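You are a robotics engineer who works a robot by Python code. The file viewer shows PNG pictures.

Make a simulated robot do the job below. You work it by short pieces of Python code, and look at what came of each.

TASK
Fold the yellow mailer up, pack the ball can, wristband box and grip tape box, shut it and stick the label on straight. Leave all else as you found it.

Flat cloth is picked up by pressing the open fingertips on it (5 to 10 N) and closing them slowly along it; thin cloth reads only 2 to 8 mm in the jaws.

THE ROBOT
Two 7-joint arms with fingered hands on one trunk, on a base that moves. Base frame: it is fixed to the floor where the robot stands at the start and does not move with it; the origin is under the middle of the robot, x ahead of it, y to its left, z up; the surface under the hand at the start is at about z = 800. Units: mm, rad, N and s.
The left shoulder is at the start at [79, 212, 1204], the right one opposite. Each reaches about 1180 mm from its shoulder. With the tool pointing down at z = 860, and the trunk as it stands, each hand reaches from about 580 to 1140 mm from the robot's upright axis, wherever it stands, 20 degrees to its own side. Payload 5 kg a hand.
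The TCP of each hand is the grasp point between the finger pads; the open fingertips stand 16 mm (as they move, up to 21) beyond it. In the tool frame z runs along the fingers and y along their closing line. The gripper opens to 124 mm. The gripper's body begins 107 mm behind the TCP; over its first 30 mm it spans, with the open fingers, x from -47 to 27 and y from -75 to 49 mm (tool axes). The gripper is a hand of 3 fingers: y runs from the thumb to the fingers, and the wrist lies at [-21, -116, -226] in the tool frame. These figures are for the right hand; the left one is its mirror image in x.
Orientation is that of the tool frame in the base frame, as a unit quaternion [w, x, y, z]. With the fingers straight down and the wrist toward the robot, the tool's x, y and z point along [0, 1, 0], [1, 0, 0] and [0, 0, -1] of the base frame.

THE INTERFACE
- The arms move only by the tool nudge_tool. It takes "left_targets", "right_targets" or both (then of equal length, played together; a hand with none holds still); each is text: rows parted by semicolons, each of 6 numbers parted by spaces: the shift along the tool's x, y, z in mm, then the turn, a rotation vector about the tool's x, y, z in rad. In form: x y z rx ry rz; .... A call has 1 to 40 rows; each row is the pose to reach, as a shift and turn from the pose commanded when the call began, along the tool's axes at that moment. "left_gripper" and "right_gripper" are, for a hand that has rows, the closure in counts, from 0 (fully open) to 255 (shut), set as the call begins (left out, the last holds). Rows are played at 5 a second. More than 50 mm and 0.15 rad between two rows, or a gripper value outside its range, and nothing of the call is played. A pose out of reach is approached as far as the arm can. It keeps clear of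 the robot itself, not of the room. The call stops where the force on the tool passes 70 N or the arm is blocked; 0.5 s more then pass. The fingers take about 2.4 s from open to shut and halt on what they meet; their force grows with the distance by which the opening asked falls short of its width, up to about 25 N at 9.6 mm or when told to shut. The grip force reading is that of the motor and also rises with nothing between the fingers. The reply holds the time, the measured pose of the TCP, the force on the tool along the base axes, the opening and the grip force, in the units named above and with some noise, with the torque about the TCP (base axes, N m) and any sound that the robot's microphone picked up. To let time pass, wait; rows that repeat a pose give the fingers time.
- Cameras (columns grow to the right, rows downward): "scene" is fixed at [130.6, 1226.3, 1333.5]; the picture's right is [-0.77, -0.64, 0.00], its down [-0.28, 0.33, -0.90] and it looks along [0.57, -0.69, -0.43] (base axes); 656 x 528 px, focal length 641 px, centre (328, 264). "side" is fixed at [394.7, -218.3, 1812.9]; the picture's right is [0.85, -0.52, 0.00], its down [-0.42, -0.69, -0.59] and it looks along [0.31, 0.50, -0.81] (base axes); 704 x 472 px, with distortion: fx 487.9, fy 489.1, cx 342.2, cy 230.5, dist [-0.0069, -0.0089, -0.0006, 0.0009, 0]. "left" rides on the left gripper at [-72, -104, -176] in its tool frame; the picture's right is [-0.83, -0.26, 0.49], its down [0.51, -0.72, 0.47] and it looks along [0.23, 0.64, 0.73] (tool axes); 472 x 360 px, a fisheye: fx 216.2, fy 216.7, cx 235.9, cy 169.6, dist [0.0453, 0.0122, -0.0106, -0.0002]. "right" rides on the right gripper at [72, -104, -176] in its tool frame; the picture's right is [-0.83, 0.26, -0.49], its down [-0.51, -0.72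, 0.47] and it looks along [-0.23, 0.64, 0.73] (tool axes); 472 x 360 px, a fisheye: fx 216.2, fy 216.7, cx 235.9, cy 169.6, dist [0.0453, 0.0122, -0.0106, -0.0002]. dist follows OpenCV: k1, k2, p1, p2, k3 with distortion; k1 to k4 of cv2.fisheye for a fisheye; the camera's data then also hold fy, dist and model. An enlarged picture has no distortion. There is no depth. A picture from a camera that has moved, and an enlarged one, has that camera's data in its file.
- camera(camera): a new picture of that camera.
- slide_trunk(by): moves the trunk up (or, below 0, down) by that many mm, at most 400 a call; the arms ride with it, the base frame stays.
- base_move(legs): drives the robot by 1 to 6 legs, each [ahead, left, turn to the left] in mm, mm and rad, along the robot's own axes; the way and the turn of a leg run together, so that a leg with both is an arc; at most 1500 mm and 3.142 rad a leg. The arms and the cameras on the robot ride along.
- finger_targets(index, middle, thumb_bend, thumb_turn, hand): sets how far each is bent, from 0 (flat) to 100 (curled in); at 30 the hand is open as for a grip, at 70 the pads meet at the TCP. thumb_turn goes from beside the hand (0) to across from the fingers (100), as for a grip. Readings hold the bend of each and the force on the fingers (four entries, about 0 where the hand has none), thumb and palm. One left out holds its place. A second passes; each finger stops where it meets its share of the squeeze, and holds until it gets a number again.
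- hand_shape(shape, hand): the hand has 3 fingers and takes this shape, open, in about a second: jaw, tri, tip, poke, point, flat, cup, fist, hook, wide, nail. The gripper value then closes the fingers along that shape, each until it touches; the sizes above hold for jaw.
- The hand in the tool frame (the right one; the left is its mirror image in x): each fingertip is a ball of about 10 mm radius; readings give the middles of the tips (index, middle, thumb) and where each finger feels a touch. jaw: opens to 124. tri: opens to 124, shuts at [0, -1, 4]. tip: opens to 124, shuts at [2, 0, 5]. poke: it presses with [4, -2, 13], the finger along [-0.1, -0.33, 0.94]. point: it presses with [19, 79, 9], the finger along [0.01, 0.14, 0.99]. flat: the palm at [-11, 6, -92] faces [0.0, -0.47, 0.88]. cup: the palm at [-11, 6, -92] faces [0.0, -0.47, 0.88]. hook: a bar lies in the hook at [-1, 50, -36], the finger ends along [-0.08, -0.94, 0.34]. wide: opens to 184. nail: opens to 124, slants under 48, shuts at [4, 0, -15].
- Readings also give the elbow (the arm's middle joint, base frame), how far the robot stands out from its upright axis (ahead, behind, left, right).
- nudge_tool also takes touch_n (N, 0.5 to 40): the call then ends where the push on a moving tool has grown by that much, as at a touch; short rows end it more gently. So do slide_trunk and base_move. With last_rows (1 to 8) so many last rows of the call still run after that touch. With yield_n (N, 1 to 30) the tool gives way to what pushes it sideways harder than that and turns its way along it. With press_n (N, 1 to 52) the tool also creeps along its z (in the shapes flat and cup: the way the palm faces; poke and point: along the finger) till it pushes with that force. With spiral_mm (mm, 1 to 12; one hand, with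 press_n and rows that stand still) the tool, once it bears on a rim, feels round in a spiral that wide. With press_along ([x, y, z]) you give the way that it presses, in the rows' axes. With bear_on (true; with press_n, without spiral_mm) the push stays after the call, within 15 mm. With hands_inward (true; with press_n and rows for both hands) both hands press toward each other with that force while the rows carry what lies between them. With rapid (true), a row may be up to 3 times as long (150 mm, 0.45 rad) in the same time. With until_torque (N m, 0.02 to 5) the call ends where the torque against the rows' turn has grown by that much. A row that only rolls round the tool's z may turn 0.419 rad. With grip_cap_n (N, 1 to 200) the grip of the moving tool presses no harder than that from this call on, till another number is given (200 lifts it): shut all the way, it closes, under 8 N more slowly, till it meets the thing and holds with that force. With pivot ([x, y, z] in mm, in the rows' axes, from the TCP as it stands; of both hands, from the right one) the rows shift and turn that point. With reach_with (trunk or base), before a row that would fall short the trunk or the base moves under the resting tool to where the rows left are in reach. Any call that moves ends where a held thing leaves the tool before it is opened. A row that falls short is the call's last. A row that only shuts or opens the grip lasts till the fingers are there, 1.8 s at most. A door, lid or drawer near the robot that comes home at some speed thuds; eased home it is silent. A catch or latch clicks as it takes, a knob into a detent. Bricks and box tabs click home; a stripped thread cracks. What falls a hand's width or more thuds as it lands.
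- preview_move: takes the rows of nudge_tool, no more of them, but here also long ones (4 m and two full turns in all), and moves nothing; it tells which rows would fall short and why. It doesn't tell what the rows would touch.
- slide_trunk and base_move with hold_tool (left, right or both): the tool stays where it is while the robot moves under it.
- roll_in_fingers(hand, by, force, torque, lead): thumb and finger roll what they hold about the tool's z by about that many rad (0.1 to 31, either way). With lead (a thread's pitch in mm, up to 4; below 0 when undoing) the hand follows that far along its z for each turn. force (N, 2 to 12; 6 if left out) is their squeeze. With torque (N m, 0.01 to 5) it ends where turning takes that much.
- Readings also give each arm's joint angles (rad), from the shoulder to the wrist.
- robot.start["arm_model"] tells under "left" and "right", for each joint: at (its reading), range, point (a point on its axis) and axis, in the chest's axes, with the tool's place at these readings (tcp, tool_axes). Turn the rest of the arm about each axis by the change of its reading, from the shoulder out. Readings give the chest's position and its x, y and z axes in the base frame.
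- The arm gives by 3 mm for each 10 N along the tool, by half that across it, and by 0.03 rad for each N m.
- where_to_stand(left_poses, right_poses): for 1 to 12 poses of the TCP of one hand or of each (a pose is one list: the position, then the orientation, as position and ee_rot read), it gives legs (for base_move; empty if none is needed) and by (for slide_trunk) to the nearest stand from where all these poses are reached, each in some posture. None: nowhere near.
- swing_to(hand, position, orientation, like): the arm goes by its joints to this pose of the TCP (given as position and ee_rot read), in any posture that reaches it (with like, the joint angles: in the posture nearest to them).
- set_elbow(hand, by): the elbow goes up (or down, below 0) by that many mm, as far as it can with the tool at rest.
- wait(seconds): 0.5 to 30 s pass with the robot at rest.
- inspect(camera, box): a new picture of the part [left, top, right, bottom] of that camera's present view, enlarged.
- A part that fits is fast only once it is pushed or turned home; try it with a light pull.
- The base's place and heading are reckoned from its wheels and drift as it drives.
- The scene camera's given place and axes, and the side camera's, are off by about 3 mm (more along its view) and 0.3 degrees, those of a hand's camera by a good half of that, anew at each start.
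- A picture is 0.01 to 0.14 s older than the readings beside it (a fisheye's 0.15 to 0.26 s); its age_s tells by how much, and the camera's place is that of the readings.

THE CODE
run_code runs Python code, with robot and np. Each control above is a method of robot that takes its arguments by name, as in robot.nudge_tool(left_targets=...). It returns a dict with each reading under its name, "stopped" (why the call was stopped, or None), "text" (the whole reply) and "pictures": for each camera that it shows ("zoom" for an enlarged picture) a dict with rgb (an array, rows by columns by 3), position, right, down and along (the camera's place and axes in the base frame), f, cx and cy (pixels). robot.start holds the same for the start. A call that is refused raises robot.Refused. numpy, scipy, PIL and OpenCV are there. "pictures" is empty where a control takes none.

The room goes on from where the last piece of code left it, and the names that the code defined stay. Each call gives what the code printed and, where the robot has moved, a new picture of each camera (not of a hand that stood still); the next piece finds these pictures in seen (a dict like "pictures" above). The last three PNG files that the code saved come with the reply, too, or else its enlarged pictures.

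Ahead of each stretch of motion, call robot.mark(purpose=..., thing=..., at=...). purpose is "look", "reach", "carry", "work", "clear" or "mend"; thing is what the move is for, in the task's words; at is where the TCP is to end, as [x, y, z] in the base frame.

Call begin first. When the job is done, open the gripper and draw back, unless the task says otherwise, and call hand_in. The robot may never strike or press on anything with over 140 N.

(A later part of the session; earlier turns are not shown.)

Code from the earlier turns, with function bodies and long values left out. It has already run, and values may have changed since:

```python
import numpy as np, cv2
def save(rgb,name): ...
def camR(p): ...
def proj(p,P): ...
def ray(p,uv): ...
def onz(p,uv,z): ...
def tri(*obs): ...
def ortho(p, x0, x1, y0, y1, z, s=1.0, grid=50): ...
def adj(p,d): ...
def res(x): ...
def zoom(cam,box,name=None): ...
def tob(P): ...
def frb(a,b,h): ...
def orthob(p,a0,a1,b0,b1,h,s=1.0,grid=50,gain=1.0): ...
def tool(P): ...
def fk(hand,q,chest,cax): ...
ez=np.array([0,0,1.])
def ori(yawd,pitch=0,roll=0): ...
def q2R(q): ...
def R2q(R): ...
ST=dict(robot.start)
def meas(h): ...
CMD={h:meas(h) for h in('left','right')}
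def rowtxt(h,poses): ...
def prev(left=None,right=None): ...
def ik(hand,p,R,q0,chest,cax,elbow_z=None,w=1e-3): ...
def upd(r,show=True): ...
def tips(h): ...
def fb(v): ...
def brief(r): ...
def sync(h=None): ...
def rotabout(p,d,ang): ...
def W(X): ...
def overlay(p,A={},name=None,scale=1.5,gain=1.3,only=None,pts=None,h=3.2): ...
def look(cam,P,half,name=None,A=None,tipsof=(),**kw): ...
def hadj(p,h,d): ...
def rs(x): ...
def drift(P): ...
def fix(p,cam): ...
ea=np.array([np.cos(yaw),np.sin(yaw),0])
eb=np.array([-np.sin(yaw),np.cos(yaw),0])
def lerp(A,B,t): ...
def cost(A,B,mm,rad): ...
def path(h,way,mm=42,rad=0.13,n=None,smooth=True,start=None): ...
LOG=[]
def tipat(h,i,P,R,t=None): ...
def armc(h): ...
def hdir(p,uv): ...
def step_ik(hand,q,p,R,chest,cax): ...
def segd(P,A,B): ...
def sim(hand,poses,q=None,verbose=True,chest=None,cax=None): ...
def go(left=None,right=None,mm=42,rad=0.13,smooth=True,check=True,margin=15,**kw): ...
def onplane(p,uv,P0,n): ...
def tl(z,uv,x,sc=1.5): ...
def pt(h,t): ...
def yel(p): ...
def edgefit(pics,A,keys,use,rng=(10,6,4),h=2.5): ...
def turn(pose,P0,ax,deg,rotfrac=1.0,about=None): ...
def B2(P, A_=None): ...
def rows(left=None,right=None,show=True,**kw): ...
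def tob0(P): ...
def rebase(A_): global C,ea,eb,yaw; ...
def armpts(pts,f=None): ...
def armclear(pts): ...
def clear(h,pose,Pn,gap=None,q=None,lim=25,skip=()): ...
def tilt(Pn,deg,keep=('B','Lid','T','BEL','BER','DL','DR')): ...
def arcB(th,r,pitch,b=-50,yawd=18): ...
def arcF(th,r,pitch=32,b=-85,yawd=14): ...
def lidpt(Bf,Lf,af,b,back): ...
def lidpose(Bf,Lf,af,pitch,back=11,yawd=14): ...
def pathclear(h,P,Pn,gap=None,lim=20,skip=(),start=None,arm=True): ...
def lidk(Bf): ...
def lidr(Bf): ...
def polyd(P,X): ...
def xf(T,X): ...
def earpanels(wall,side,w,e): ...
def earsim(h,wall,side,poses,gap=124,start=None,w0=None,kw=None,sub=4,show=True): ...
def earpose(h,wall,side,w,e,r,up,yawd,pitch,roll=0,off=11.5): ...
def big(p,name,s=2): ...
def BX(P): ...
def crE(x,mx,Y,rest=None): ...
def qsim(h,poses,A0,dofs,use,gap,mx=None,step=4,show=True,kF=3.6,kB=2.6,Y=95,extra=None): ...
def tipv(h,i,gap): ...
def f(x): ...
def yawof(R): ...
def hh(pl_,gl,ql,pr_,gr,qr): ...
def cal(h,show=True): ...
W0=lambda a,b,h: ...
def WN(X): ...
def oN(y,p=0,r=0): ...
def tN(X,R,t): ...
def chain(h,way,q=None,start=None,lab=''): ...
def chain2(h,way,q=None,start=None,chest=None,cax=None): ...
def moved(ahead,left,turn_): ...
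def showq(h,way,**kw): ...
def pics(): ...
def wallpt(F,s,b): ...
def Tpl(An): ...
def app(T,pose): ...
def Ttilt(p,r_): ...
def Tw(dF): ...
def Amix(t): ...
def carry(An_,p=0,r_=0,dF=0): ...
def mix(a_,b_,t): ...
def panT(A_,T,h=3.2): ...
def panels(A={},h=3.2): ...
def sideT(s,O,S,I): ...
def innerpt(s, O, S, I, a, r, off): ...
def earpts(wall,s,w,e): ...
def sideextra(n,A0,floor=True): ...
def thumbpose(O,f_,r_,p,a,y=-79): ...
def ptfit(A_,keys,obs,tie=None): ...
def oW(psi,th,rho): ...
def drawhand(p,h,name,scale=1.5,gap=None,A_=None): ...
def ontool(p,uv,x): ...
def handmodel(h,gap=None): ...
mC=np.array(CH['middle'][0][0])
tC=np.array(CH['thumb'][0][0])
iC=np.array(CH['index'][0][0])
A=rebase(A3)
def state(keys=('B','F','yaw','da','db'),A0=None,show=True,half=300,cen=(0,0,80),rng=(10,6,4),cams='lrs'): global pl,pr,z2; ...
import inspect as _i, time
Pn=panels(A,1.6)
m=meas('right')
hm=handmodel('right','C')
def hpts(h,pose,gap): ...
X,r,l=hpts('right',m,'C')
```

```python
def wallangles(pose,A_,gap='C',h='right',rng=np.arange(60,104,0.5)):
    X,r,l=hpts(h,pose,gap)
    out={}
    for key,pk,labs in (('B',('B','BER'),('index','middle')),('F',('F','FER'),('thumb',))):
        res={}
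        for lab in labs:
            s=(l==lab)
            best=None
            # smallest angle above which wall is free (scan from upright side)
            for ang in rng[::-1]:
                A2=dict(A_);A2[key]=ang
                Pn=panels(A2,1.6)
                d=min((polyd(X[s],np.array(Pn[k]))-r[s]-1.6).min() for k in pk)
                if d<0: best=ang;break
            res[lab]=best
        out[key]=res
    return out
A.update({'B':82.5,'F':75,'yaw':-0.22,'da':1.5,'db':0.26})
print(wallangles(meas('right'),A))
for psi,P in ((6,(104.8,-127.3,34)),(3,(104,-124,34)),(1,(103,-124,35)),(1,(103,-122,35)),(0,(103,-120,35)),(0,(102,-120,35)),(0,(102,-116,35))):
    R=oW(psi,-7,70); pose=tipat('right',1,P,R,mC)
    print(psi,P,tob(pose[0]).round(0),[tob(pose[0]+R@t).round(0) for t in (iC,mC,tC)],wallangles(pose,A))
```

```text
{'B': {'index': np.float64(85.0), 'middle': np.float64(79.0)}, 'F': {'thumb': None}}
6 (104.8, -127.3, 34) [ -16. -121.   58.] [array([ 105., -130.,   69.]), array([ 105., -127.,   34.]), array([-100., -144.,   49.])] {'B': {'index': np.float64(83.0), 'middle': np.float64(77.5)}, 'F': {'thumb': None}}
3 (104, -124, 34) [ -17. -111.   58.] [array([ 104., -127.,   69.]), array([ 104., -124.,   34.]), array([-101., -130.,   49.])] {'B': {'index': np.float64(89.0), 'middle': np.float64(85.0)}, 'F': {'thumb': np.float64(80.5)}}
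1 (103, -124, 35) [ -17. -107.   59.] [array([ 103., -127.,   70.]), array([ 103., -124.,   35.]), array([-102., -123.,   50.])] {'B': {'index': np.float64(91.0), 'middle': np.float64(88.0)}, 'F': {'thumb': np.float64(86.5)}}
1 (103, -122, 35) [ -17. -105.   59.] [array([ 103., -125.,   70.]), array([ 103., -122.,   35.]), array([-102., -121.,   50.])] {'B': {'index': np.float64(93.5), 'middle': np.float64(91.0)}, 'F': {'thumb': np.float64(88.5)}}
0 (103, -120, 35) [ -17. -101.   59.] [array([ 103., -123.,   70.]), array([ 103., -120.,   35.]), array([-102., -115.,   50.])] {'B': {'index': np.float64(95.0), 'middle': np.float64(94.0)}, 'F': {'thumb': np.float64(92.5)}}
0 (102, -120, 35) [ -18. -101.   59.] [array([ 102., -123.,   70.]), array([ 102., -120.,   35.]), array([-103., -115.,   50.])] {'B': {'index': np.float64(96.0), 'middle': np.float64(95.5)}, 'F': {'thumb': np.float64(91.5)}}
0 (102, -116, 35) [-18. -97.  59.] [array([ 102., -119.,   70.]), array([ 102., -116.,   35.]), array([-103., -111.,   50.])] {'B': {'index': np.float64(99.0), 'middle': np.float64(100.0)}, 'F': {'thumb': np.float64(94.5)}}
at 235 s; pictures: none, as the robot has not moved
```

```python
m=meas('right')
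from scipy.spatial.transform import Rotation as Rot
for t in tips('right'): print((m[1].T@(t-m[0])).round(1))
print(ST['right_fingertips'])
R0=oW(6,-7,70)
print(np.degrees(Rot.from_matrix(m[1]@R0.T).as_rotvec()), np.degrees(Rot.from_matrix(CMD['right'][1]@R0.T).as_rotvec()))
print(np.array([[R0[:,i]@e for e in (ea,eb,ez)] for i in range(3)]).round(2))
print(ST['right_touch'])
print(ST['text'])
print(LOG[-3:])
```

```text
[ 16.7 120.5 -33.3]
[-15.  121.7 -16.3]
[-22.8 -83.6  -6.8]
[[16.7, 120.5, -33.3], [-15.0, 121.7, -16.3], [-22.8, -83.6, -6.8]]
[-0.41090132 -0.10599197 -0.44033839] [-0.41090132 -0.10599197 -0.44033839]
[[ 0.08  0.35  0.93]
 [ 0.99  0.1  -0.12]
 [-0.14  0.93 -0.34]]
[[18.6, 115.2, -29.1], None, None]
clock: 0.0
left_position: [604.0, 505.1, 948.2]
left_ee_rot: [0.0, 0.707, 0.707, 0.0]
left_force: [-1.0, 0.7, -0.7]
left_ft_torque: [0.03, -0.01, -0.02]
left_finger_gap: 123.8
left_gripper_force: 0.0
left_shape: jaw
left_bend: [30.0, 30.0, 30.0, 97.0]
left_finger forces: [0.1, 0.0, 0.0, 0.0, 0.0, 0.0]
left_fingertips: [[-9.4, 70.3, 4.2], [16.1, 70.8, 5.2], [-0.3, -71.8, 2.6]]
left_joint angles: [0.52, 1.007, 0.333, 2.108, 0.995, -1.492, 0.288]
left_elbow: [112.9, 624.0, 958.5]
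right_position: [743.2, 11.9, 950.5]
right_ee_rot: [0.001, 0.707, 0.707, 0.0]
right_force: [-0.7, -0.2, 0.3]
right_ft_torque: [-0.01, -0.02, 0.05]
right_finger_gap: 123.4
right_gripper_force: 0.0
right_shape: jaw
right_bend: [30.0, 30.0, 30.0, 97.0]
right_finger forces: [0.0, 0.1, 0.0, 0.0, 0.0, 0.1]
right_fingertips: [[8.6, 71.5, 4.1], [-16.0, 71.9, 3.9], [0.2, -72.5, 2.0]]
right_joint angles: [1.164, -0.037, -0.424, 1.923, -0.035, -1.937, 0.412]
right_elbow: [392.4, -178.6, 843.3]
trunk travel left (down, up): [-399.0, 164.0]
robot x, y, heading: [1.9, -1.8, -0.004]
stands out: [839.0, 271.0, 713.0, 282.0]
chest position: [62.2, -0.3, 1215.3]
chest axes: [[0.8683, 0.0, -0.4961], [0.0, 1.0, 0.0], [0.4961, 0.0, 0.8683]]
["clock: 226.8\nleft_position: [564.5, 423.1, 818.7]\nleft_ee_rot: [0.0, 0.983, 0.186, 0.0]\nleft_force: [-1.4, 0.4, 28.4]\nleft_still pressing with: 26\nleft_ft_torque: [0.08, 0.13, 0.08]\nleft_finger_gap: 69.8\nleft_gripper_force: 0.1\nleft_shape: wide\nleft_bend: [48.0, 48.0, 46.0, 100.0]\nleft_finger forces: [7.7, 6.3, 0.1, 0.0, 14.6, 0.1]\nleft_fingertips: [[-8.0, 45.0, 4.5], [14.8, 43.9, 4.9], [0.2, -45.0, 4.2]]\nleft_touch: [[-13.8, 47.3, 16.2], [12.4, 41.5, 16.2], [-5.1, -51.6, 15.8]]\nleft_joint angles: [1.819, 0.716, -2.239, 1.625, -0.834, 0.44, 1.974]\nleft_elbow: [253.4, 724.6, 1320.9]\nright_position: [592.1, 233.4, 933.2]\nright_ee_rot: [-0.325, 0.554, 0.715, 0.276]\nright_force: [1.2, -0.2, -0.1]\nright_ft_torque: [0.0, 0.0, 0.01]\nright_finger_gap: 117.0\nright_gripper_force: 0.1\nright_shape: jaw\nright_bend: [31.0, 30.0, 34.0, 98.0]\nright_finger forces: [0.1, 0.0, 0.0, 0.0, 0.0, 0.0]\nright_fingertips: [[9.1, 70.4, 4.2], [-16.1, 70.9, 4.7], [0.0, -71.9, 1.7]]\nright_joint angles: [0.346, 0.414, -0.237, 2.032, 0.831, -0.981, 0.696]\nright_elbow: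 [184.0, -223.0, 908.3]\nright joints allow a turn about the tool's z of: [2.269, -3.491]\ntrunk travel left (down, up): [-528.0, 35.0]\nrobot x, y, heading: [-17.9, 133.2, 0.253]\nstands out: [711.0, 260.0, 601.0, 481.0]\nchest position: [-9.1, 136.1, 1350.2]\nchest axes: [[0.937, 0.2428, -0.2512], [-0.2508, 0.968, 0.0004], [0.2433, 0.0626, 0.9679]]\nstops so far: 1", "clock: 232.2\nleft_position: [564.5, 422.7, 818.2]\nleft_ee_rot: [0.001, 0.983, 0.184, -0.001]\nleft_force: [-0.1, -0.7, 25.7]\nleft_still pressing with: 26\nleft_ft_torque: [-0.04, 0.09, 0.02]\nleft_finger_gap: 68.3\nleft_gripper_force: 0.4\nleft_shape: wide\nleft_bend: [48.0, 48.0, 48.0, 100.0]\nleft_finger forces: [9.0, 3.7, 0.0, 0.0, 11.4, 0.0]\nleft_fingertips: [[-8.0, 45.0, 4.5], [15.5, 43.6, 4.4], [0.6, -45.8, 2.7]]\nleft_touch: [[-13.6, 46.6, 15.6], [12.1, 42.3, 16.2], [-5.7, -50.8, 15.1]]\nleft_joint angles: [1.815, 0.717, -2.236, 1.623, -0.831, 0.443, 1.969]\nleft_elbow: [253.4, 727.0, 1318.1]\nright_position: [603.8, 275.5, 842.5]\nright_ee_rot: [-0.454, 0.524, 0.666, 0.276]\nright_force: [-0.3, 0.1, 0.2]\nright_ft_torque: [-0.03, -0.02, 0.02]\nright_finger_gap: 192.4\nright_gripper_force: 0.1\nright_shape: fingers\nright_bend: [0.0, 5.0, 22.0, 100.0]\nright_finger forces: [0.0, 0.0, 0.0, 0.0, 0.1, 0.0]\nright_fingertips: [[15.9, 117.6, -29.7], [-15.0, 121.7, -16.3], [-22.8, -83.6, -6.8]]\nright_joint angles: [0.377, 0.342, -0.284, 1.712, 1.175, -0.853, 0.476]\nright_elbow: [191.0, -187.5, 897.9]\nright joints allow a turn about the tool's z of: [2.618, -3.142]\ntrunk travel left (down, up): [-528.0, 35.0]\nrobot x, y, heading: [-17.9, 133.2, 0.253]\nstands out: [774.0, 260.0, 601.0, 447.0]\nchest position: [-8.6, 136.2, 1350.2]\nchest axes: [[0.9368, 0.2428, -0.2518], [-0.2507, 0.9681, 0.0005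], [0.2438, 0.0626, 0.9678]]\nstops so far: 1", "clock: 234.3\nleft_position: [564.5, 422.6, 818.2]\nleft_ee_rot: [0.001, 0.983, 0.184, -0.001]\nleft_force: [0.2, -0.4, 24.7]\nleft_still pressing with: 26\nleft_ft_torque: [0.0, 0.14, -0.02]\nleft_finger_gap: 68.3\nleft_gripper_force: 0.7\nleft_shape: wide\nleft_bend: [48.0, 48.0, 48.0, 100.0]\nleft_finger forces: [8.8, 3.8, 0.0, 0.0, 11.9, 0.1]\nleft_fingertips: [[-8.0, 45.0, 4.5], [15.5, 43.6, 4.4], [0.6, -45.8, 2.7]]\nleft_touch: [[-13.0, 46.2, 15.7], [11.5, 41.7, 15.2], [-5.1, -51.6, 15.0]]\nleft_joint angles: [1.815, 0.717, -2.236, 1.623, -0.831, 0.443, 1.969]\nleft_elbow: [253.4, 727.0, 1318.1]\nright_position: [564.7, 269.7, 857.2]\nright_ee_rot: [-0.484, 0.523, 0.632, 0.304]\nright_force: [1.9, -0.9, 0.2]\nright_ft_torque: [0.01, -0.02, -0.19]\nright_finger_gap: 195.6\nright_gripper_force: 0.9\nright_shape: fingers\nright_bend: [0.0, 5.0, 22.0, 100.0]\nright_finger forces: [1.7, 0.0, 0.0, 0.0, 0.0, 0.0]\nright_fingertips: [[16.7, 120.5, -33.3], [-15.0, 121.7, -16.3], [-22.8, -83.6, -6.8]]\nright_touch: [[18.6, 115.2, -29.1], -, -]\nright_joint angles: [0.272, 0.333, -0.251, 1.812, 1.201, -0.81, 0.52]\nright_elbow: [145.4, -196.7, 891.5]\nright joints allow a turn about the tool's z of: [2.618, -3.142]\ntrunk travel left (down, up): [-528.0, 35.0]\nrobot x, y, heading: [-17.9, 133.2, 0.253]\nstands out: [738.0, 260.0, 601.0, 443.0]\nchest position: [-7.6, 136.3, 1351.1]\nchest axes: [[0.9368, 0.2428, -0.2518], [-0.2507, 0.9681, 0.0005], [0.2439, 0.0626, 0.9678]]\nstops so far: 1"]
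at 235 s; pictures: none, as the robot has not moved
```

```python
z1=zoom('side',[int(x) for x in (proj(robot.camera(camera='side')['pictures']['side'],W((95,-128,60)))[0] if False else (0,0,10,10))]) if False else None
p=robot.camera(camera='side')['pictures']['side']
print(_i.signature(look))
look('side',W((95,-128,60)),70,'b1.png',A=A,tipsof=('right',))
look('right',W((95,-128,60)),70,'b2.png',A=A,tipsof=('right',))
look('left',W((95,-128,60)),70,'b3.png',A=A,tipsof=('right',))
```

```text
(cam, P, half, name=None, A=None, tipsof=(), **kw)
at 235 s; pictures: b1.png, b2.png, b3.png
```

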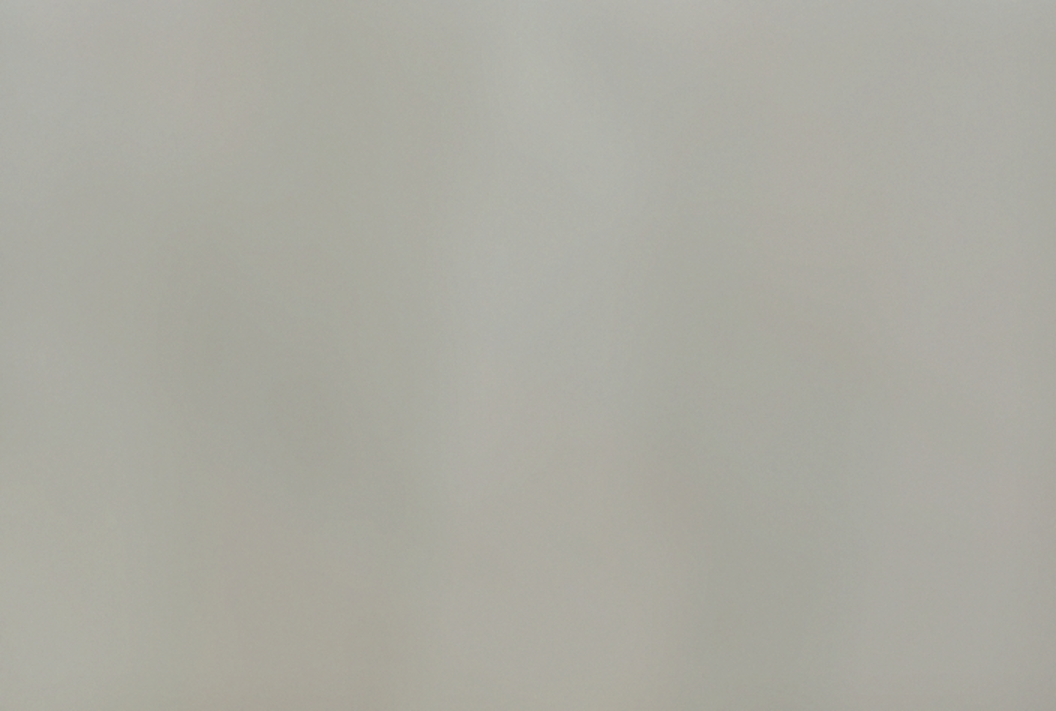

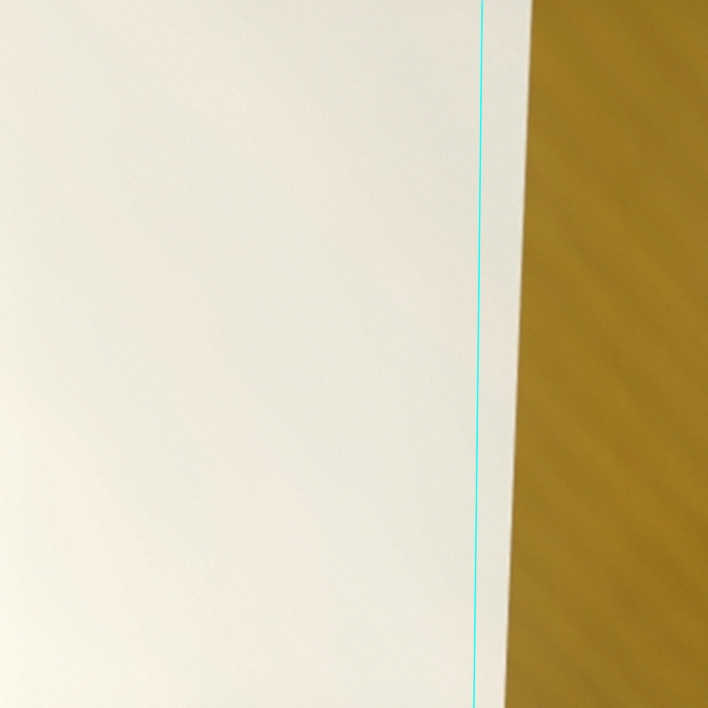

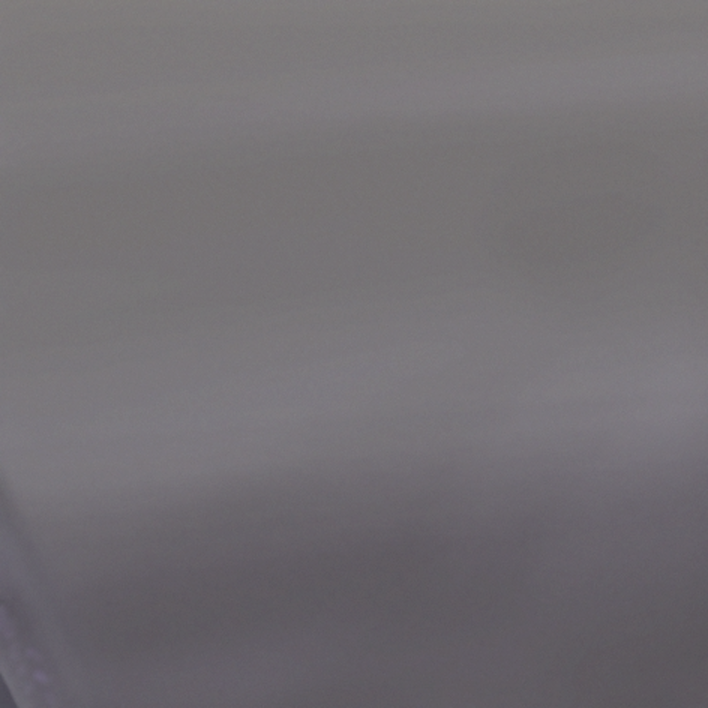

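```python
look('side',(95,-128,60),70,'b1.png',A=A,tipsof=('right',))
look('right',(95,-128,60),70,'b2.png',A=A,tipsof=('right',))
look('left',(95,-128,60),70,'b3.png',A=A,tipsof=('right',))
```

```text
at 235 s; pictures: b1.png, b2.png, b3.png
```

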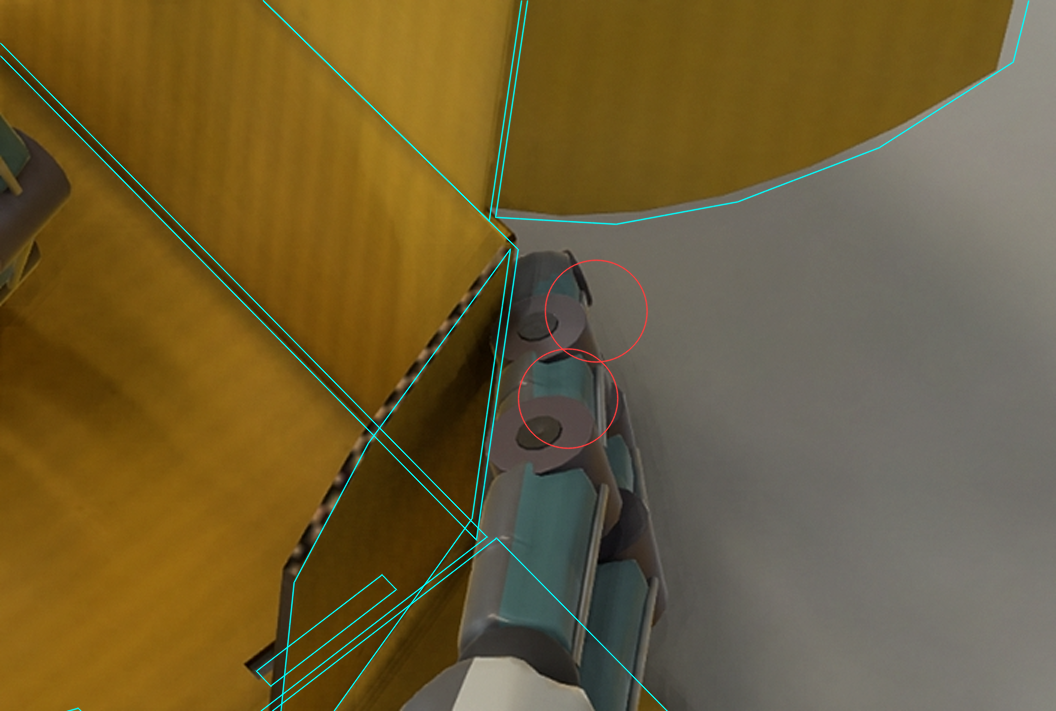

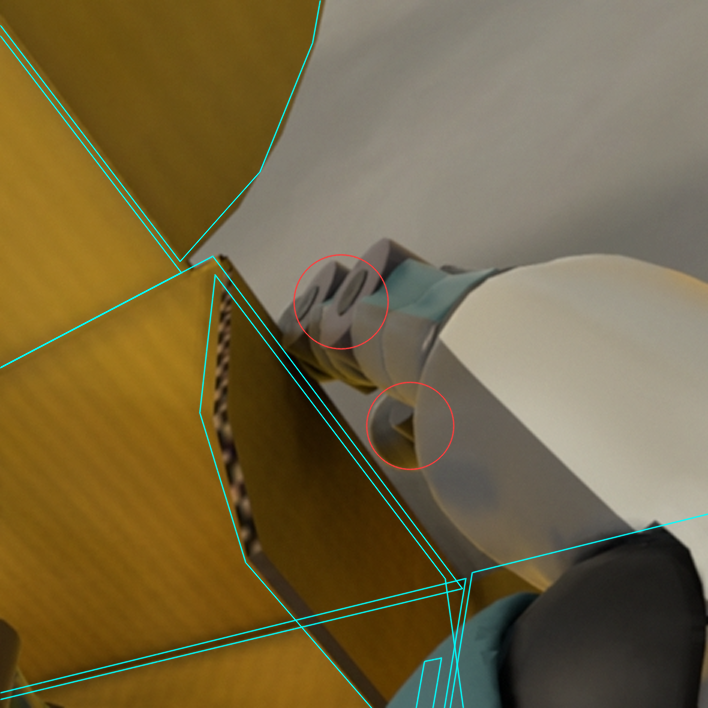

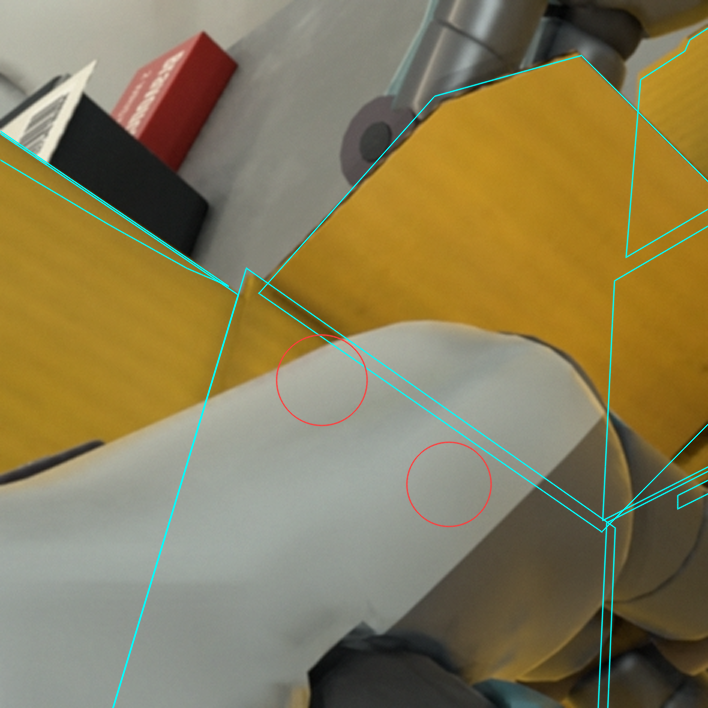

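```python
sync('right')
print(tob(CMD['right'][0]))
print(tob(CMD['right'][0]+CMD['right'][1]@iC))
way=[tipat('right',0,P,oW(ps,-7,70),iC) for ps,P in ((3,(97.5,-127.5,69)),(-0.5,(95,-127,69.3)),(-0.5,(99,-127,69.3)))]
for w_ in way:
    print(tob(w_[0]).round(0),[tob(w_[0]+w_[1]@t).round(0) for t in (iC,mC,tC)],wallangles(w_,A))
showq('right',way)
print(hh(meas('left'),68,np.array(ST['left_joint angles']),way[-1],'C',np.array(ST['right_joint angles'])))
```

```text
[ -16.36590333 -118.39262018   57.2       ]
[ 105.03227885 -129.03837384   68.01662113]
[ -23. -111.   58.] [array([  97., -127.,   69.]), array([  97., -124.,   34.]), array([-108., -130.,   49.])] {'B': {'index': np.float64(94.0), 'middle': np.float64(94.5)}, 'F': {'thumb': np.float64(73.0)}}
[ -25. -104.   59.] [array([  95., -127.,   69.]), array([  95., -124.,   34.]), array([-110., -117.,   50.])] {'B': {'index': np.float64(98.5), 'middle': np.float64(100.5)}, 'F': {'thumb': np.float64(83.5)}}
[ -21. -104.   59.] [array([  99., -127.,   69.]), array([  99., -124.,   34.]), array([-106., -117.,   50.])] {'B': {'index': np.float64(95.0), 'middle': np.float64(94.5)}, 'F': {'thumb': np.float64(87.5)}}
   [ -23. -111.   58.] [ 0.24  0.31 -0.25  1.85  1.13 -0.78  0.57] e0 elb [-531. -495.   88.] {'can': 149, 'tab': 52, 'wall': 106, 'board': 513}
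   [ -25. -104.   59.] [ 0.21  0.28 -0.24  1.88  1.03 -0.75  0.64] e0 elb [-546. -480.   82.] {'can': 168, 'tab': 58, 'wall': 120, 'board': 509}
   [ -21. -104.   59.] [ 0.22  0.28 -0.24  1.87  1.04 -0.75  0.64] e0 elb [-542. -479.   82.] {'can': 167, 'tab': 56, 'wall': 121, 'board': 507}
(92, 'middle', 'index')
at 235 s; pictures: none, as the robot has not moved
```

```python
way=[tipat('right',0,P,oW(ps,-7,70),iC) for ps,P in ((4,(97.5,-129,68.5)),(2,(96,-128.8,69)),(-0.5,(96,-128.5,69)),(-0.5,(100.5,-128.5,69)))]
robot.mark(purpose='work',thing='yellow mailer (hold front and back walls upright)',at=[float(x) for x in way[-1][0]])
r=rows(right=way+[way[-1]])
print(ST['right_force'],ST['right_finger forces'],ST['right_touch'],ST['right_fingertips'])
time.sleep(0.3)
r=state(A0=dict(A,B=87,F=86))
```

```text
t 236.5 stopped: None ["right joints allow a turn about the tool's z of: [2.443, -3.316]", 'stops so far: 1']
  l tcp [10.4 32.2 18.2] F [ 0.4 -0.6 23.9] gap 68.1 ff [9.3, 3.4, 0.0, 0.1, 11.4, 0.0] elb [-242.  387.  518.] 
     tips [[11.2, -13.6, 13.9], [34.0, -7.7, 14.0], [2.2, 77.2, 15.3]]
  r tcp [ -20.2 -103.8   58.4] F [-0.8 -2.9  0.8] gap 196.2 ff [0.6, 0.0, 0.0, 0.1, 3.2, 0.1] elb [-537. -480.   84.] 
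     tips [[104.6, -130.4, 68.7], [101.5, -125.4, 33.3], [-106.3, -121.9, 47.2]]
[-0.3, -3.0, 0.8] [0.6, 0.0, 0.0, 0.1, 3.2, 0.1] [[18.8, 112.9, -29.9], None, [-15.7, -65.5, -20.5]] [[15.6, 122.5, -33.7], [-16.1, 123.9, -17.1], [-26.9, -84.0, -9.7]]
fit {'B': 80.93, 'F': 83.0, 'yaw': 0.1, 'da': -0.39, 'db': 0.54} 514 med 1.03
at 237 s; pictures: scene, right, side, a1.png, a3.png, a2.png
```

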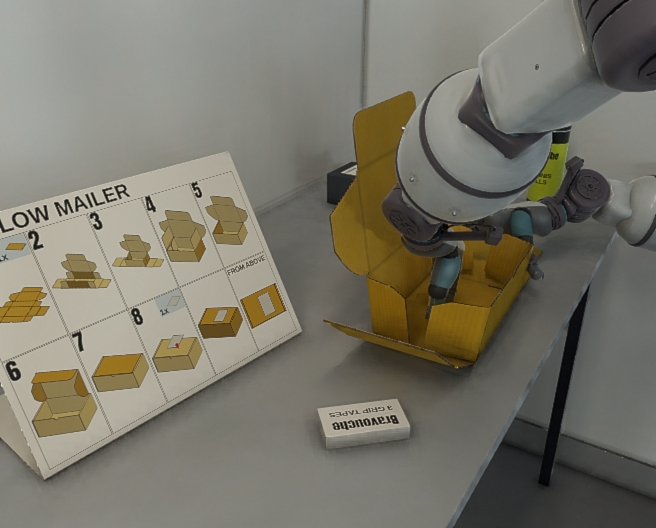

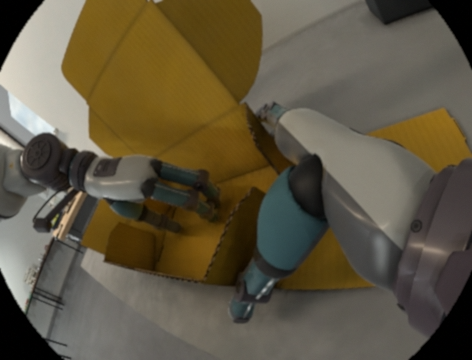

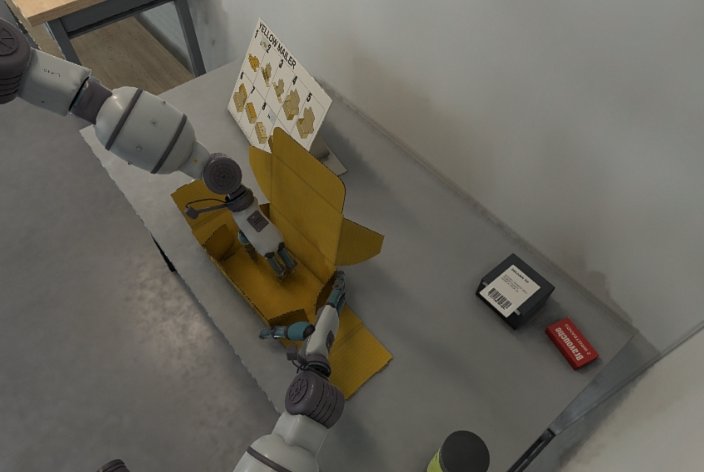

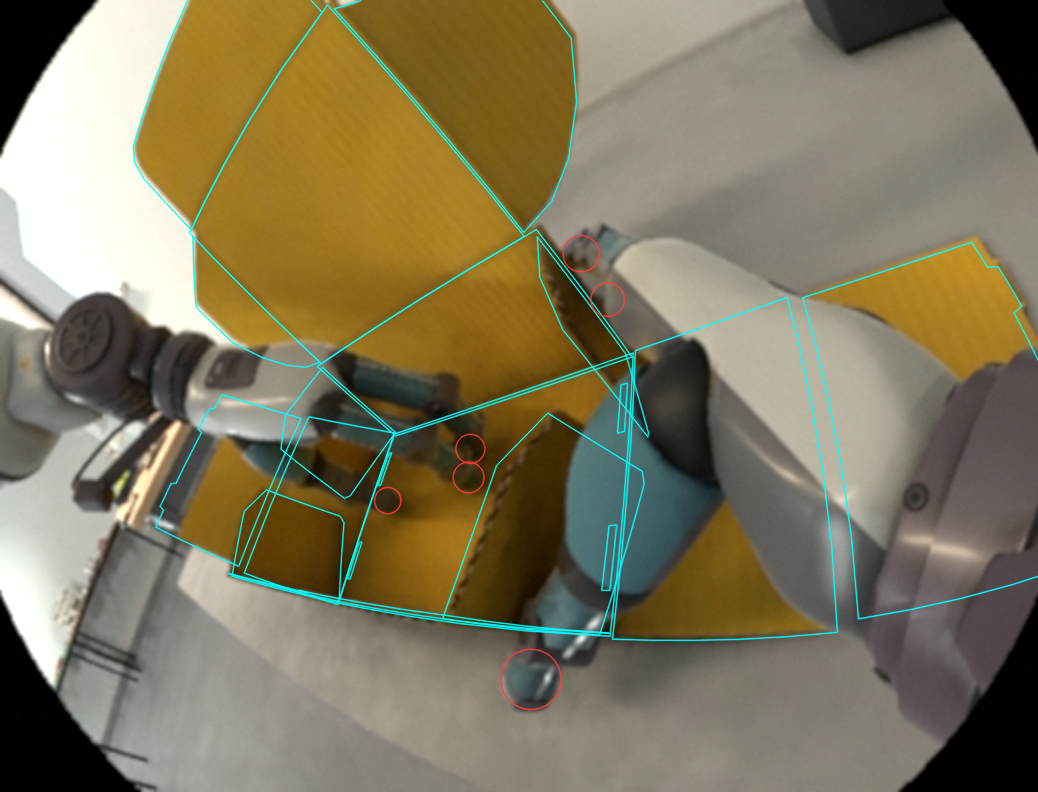

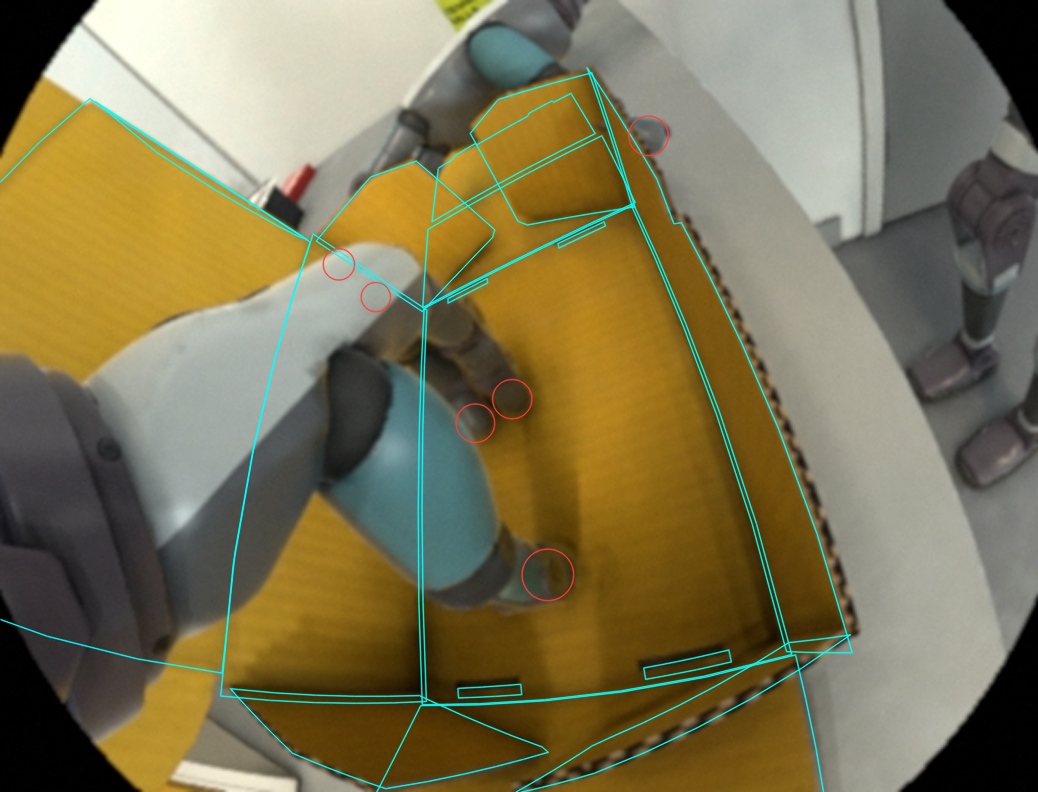

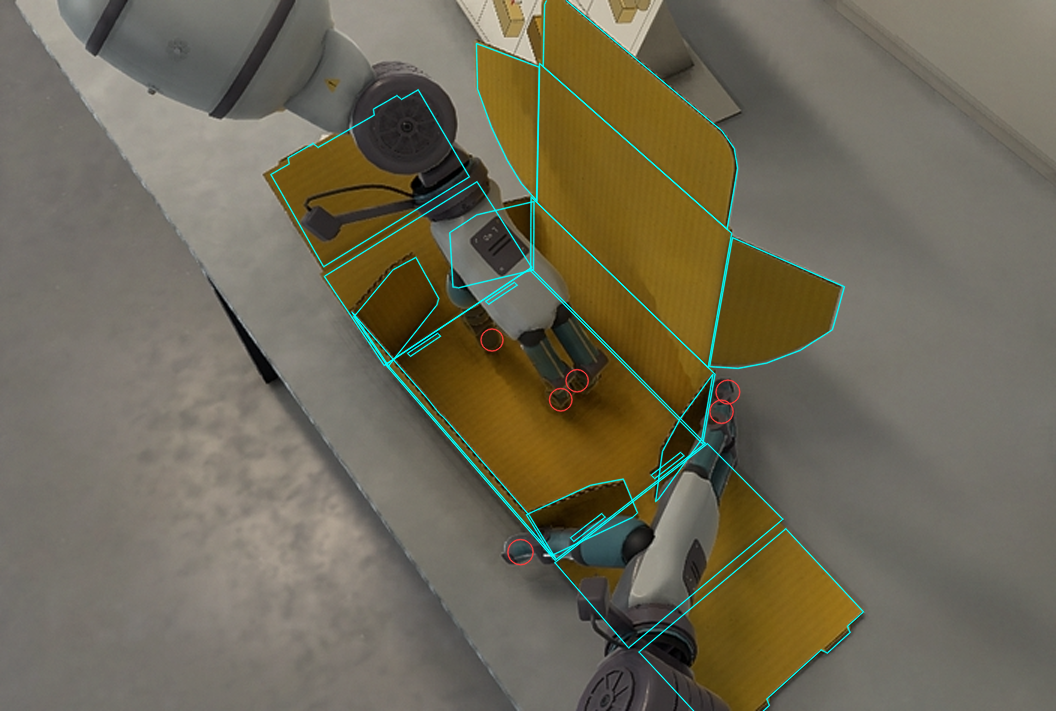

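```python
A.update({'B':81,'F':83,'yaw':0.0,'da':0.3,'db':0.5,'OL':33})
look('scene',(0,200,70),190,'b1.png',A=A)
look('side',(0,230,90),130,'b2.png',A=A)
look('right',(0,200,90),150,'b3.png',A=A)
Pn=panels(A,1.6)
for k in ('OL','IL','DL','BEL','FEL'): print(k,np.round(Pn[k],1).tolist())
```

```text
OL [[-82.7, 129.0, 1.6], [-82.7, 209.5, 53.9], [83.3, 209.5, 53.9], [83.3, 129.0, 1.6]]
IL [[-78.7, 215.6, 59.0], [-75.7, 279.7, 127.8], [-57.7, 279.7, 127.8], [-55.7, 283.2, 131.4], [-30.7, 283.2, 131.4], [-28.7, 279.7, 127.8], [29.3, 279.7, 127.8], [31.3, 283.2, 131.4], [56.3, 283.2, 131.4], [58.3, 279.7, 127.8], [76.3, 279.7, 127.8], [79.3, 215.6, 59.0]]
DL [[97.9, 117.5, 101.7], [98.4, 140.5, 104.6], [100.3, 162.5, 116.4], [104.0, 186.5, 138.1], [108.9, 207.0, 167.7], [117.3, 207.0, 217.5], [123.0, 117.5, 251.6]]
BEL [[82.5, 124.5, 4.9], [13.9, 147.1, 15.7], [9.7, 148.6, 19.4], [21.1, 148.6, 91.5], [47.0, 140.9, 102.6], [96.9, 124.5, 95.7]]
FEL [[-81.8, 124.5, 4.9], [-12.5, 145.8, 13.4], [-8.3, 147.3, 18.4], [-17.0, 147.3, 89.4], [-42.6, 140.0, 101.4], [-93.0, 124.5, 95.7]]
at 237 s; pictures: b1.png, b2.png, b3.png
```

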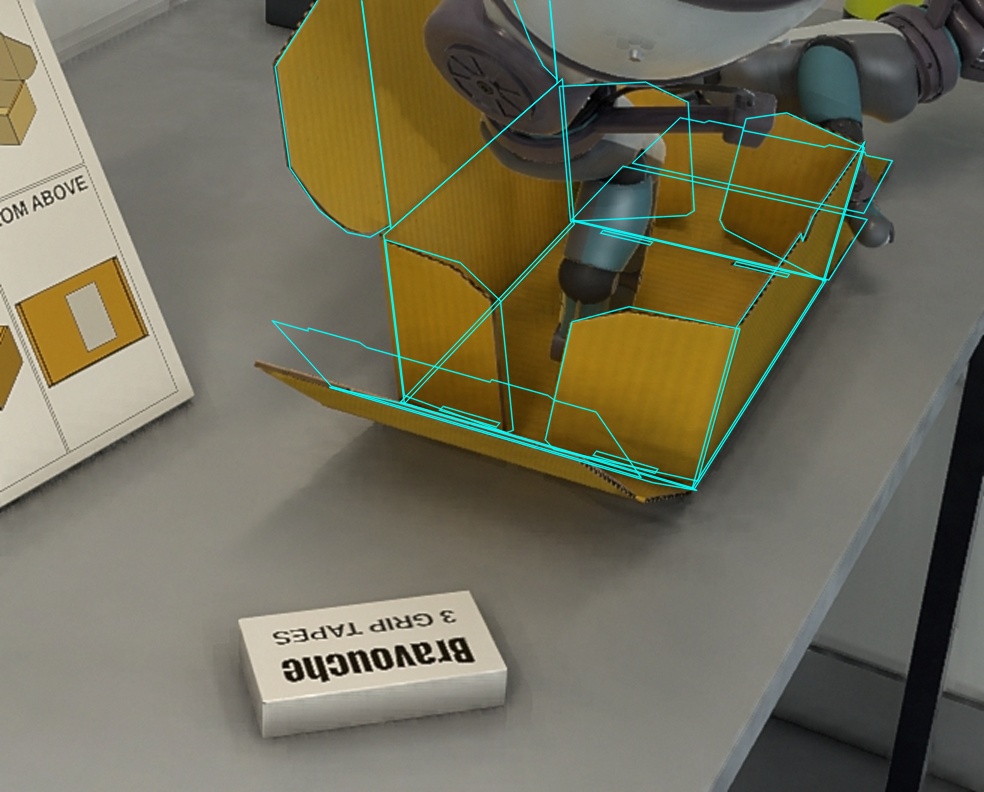

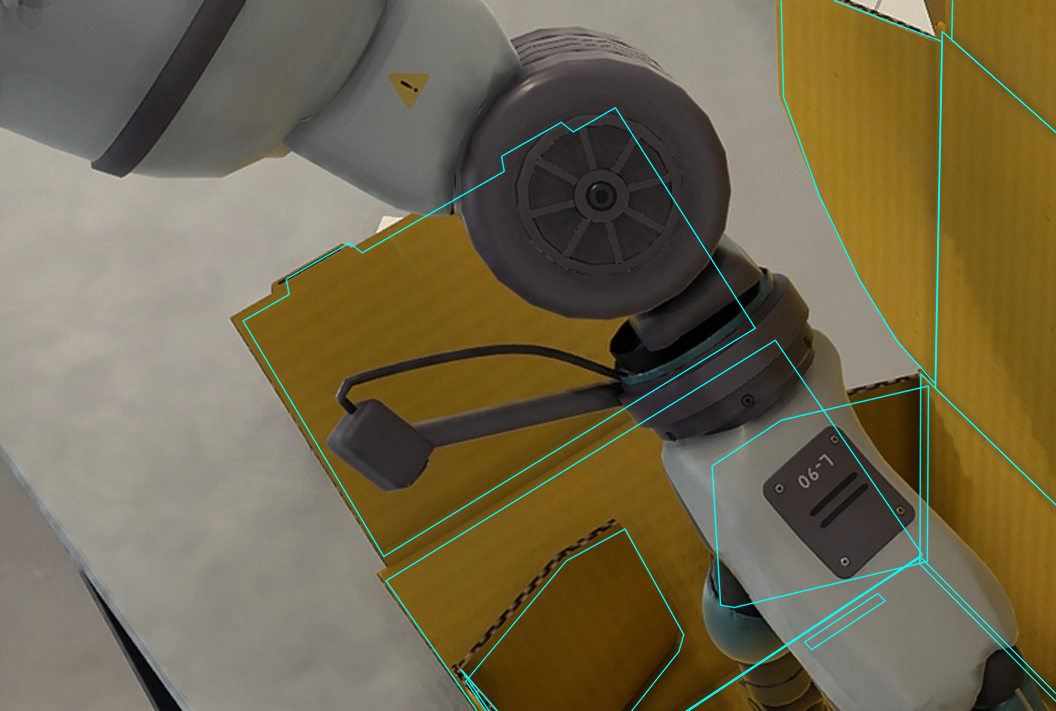

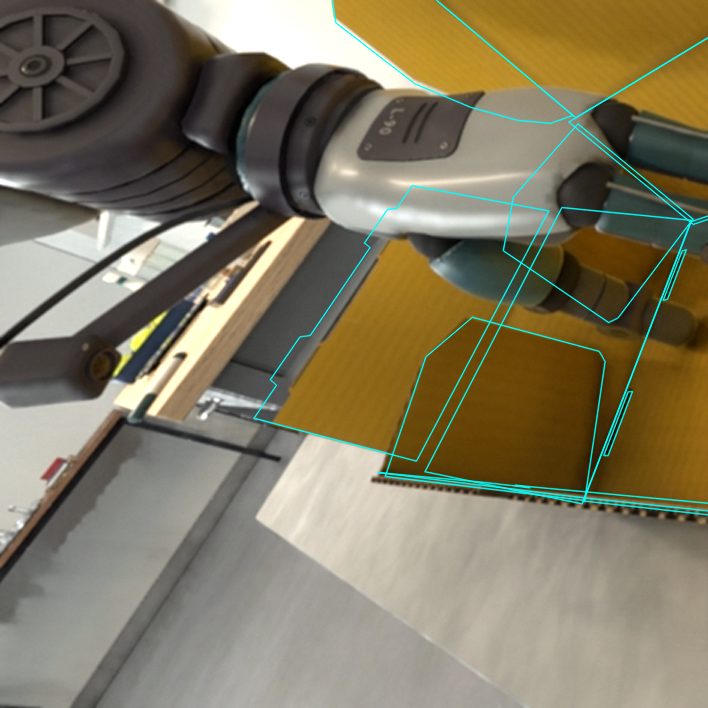

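```python
from scipy.optimize import least_squares
p1=look('scene',(0,200,70),190,'b1.png',A=A)
p2=look('side',(0,230,90),130,'b2.png',A=A)
p3=look('right',(0,200,90),150,'b3.png',A=A)
print(type(p1), p1.keys() if hasattr(p1,'keys') else None, p1['rgb'].shape)
def trip(obs):
    M=np.zeros((3,3));v=np.zeros(3)
    for p,uv in obs:
        d=ray(p,uv); d=np.array(d[1] if isinstance(d,tuple) else d); d=d/np.linalg.norm(d)
        Q=np.eye(3)-np.outer(d,d); M+=Q; v+=Q@np.array(p['position'])
    return np.linalg.solve(M,v)
X=trip([(p1,np.array((583,463))/1.5),(p2,np.array((232,318))/1.5),(p3,np.array((272,422))/1.5)])
print(tob(X))
X=trip([(p2,np.array((232,318))/1.5),(p3,np.array((272,422))/1.5)])
print(tob(X))
X=trip([(p1,np.array((645,499))/1.5),(p2,np.array((378,572))/1.5)])
print(tob(X))
```

```text
<class 'dict'> dict_keys(['position', 'right', 'down', 'along', 'f', 'cx', 'cy', 'age_s', 'rgb']) (528, 656, 3)
[-75.771665   295.08647405 115.67743076]
[-75.00183223 292.40232188 117.78272113]
[-82.27451033 216.80131555  50.86117104]
at 237 s; pictures: b1.png, b2.png, b3.png
```

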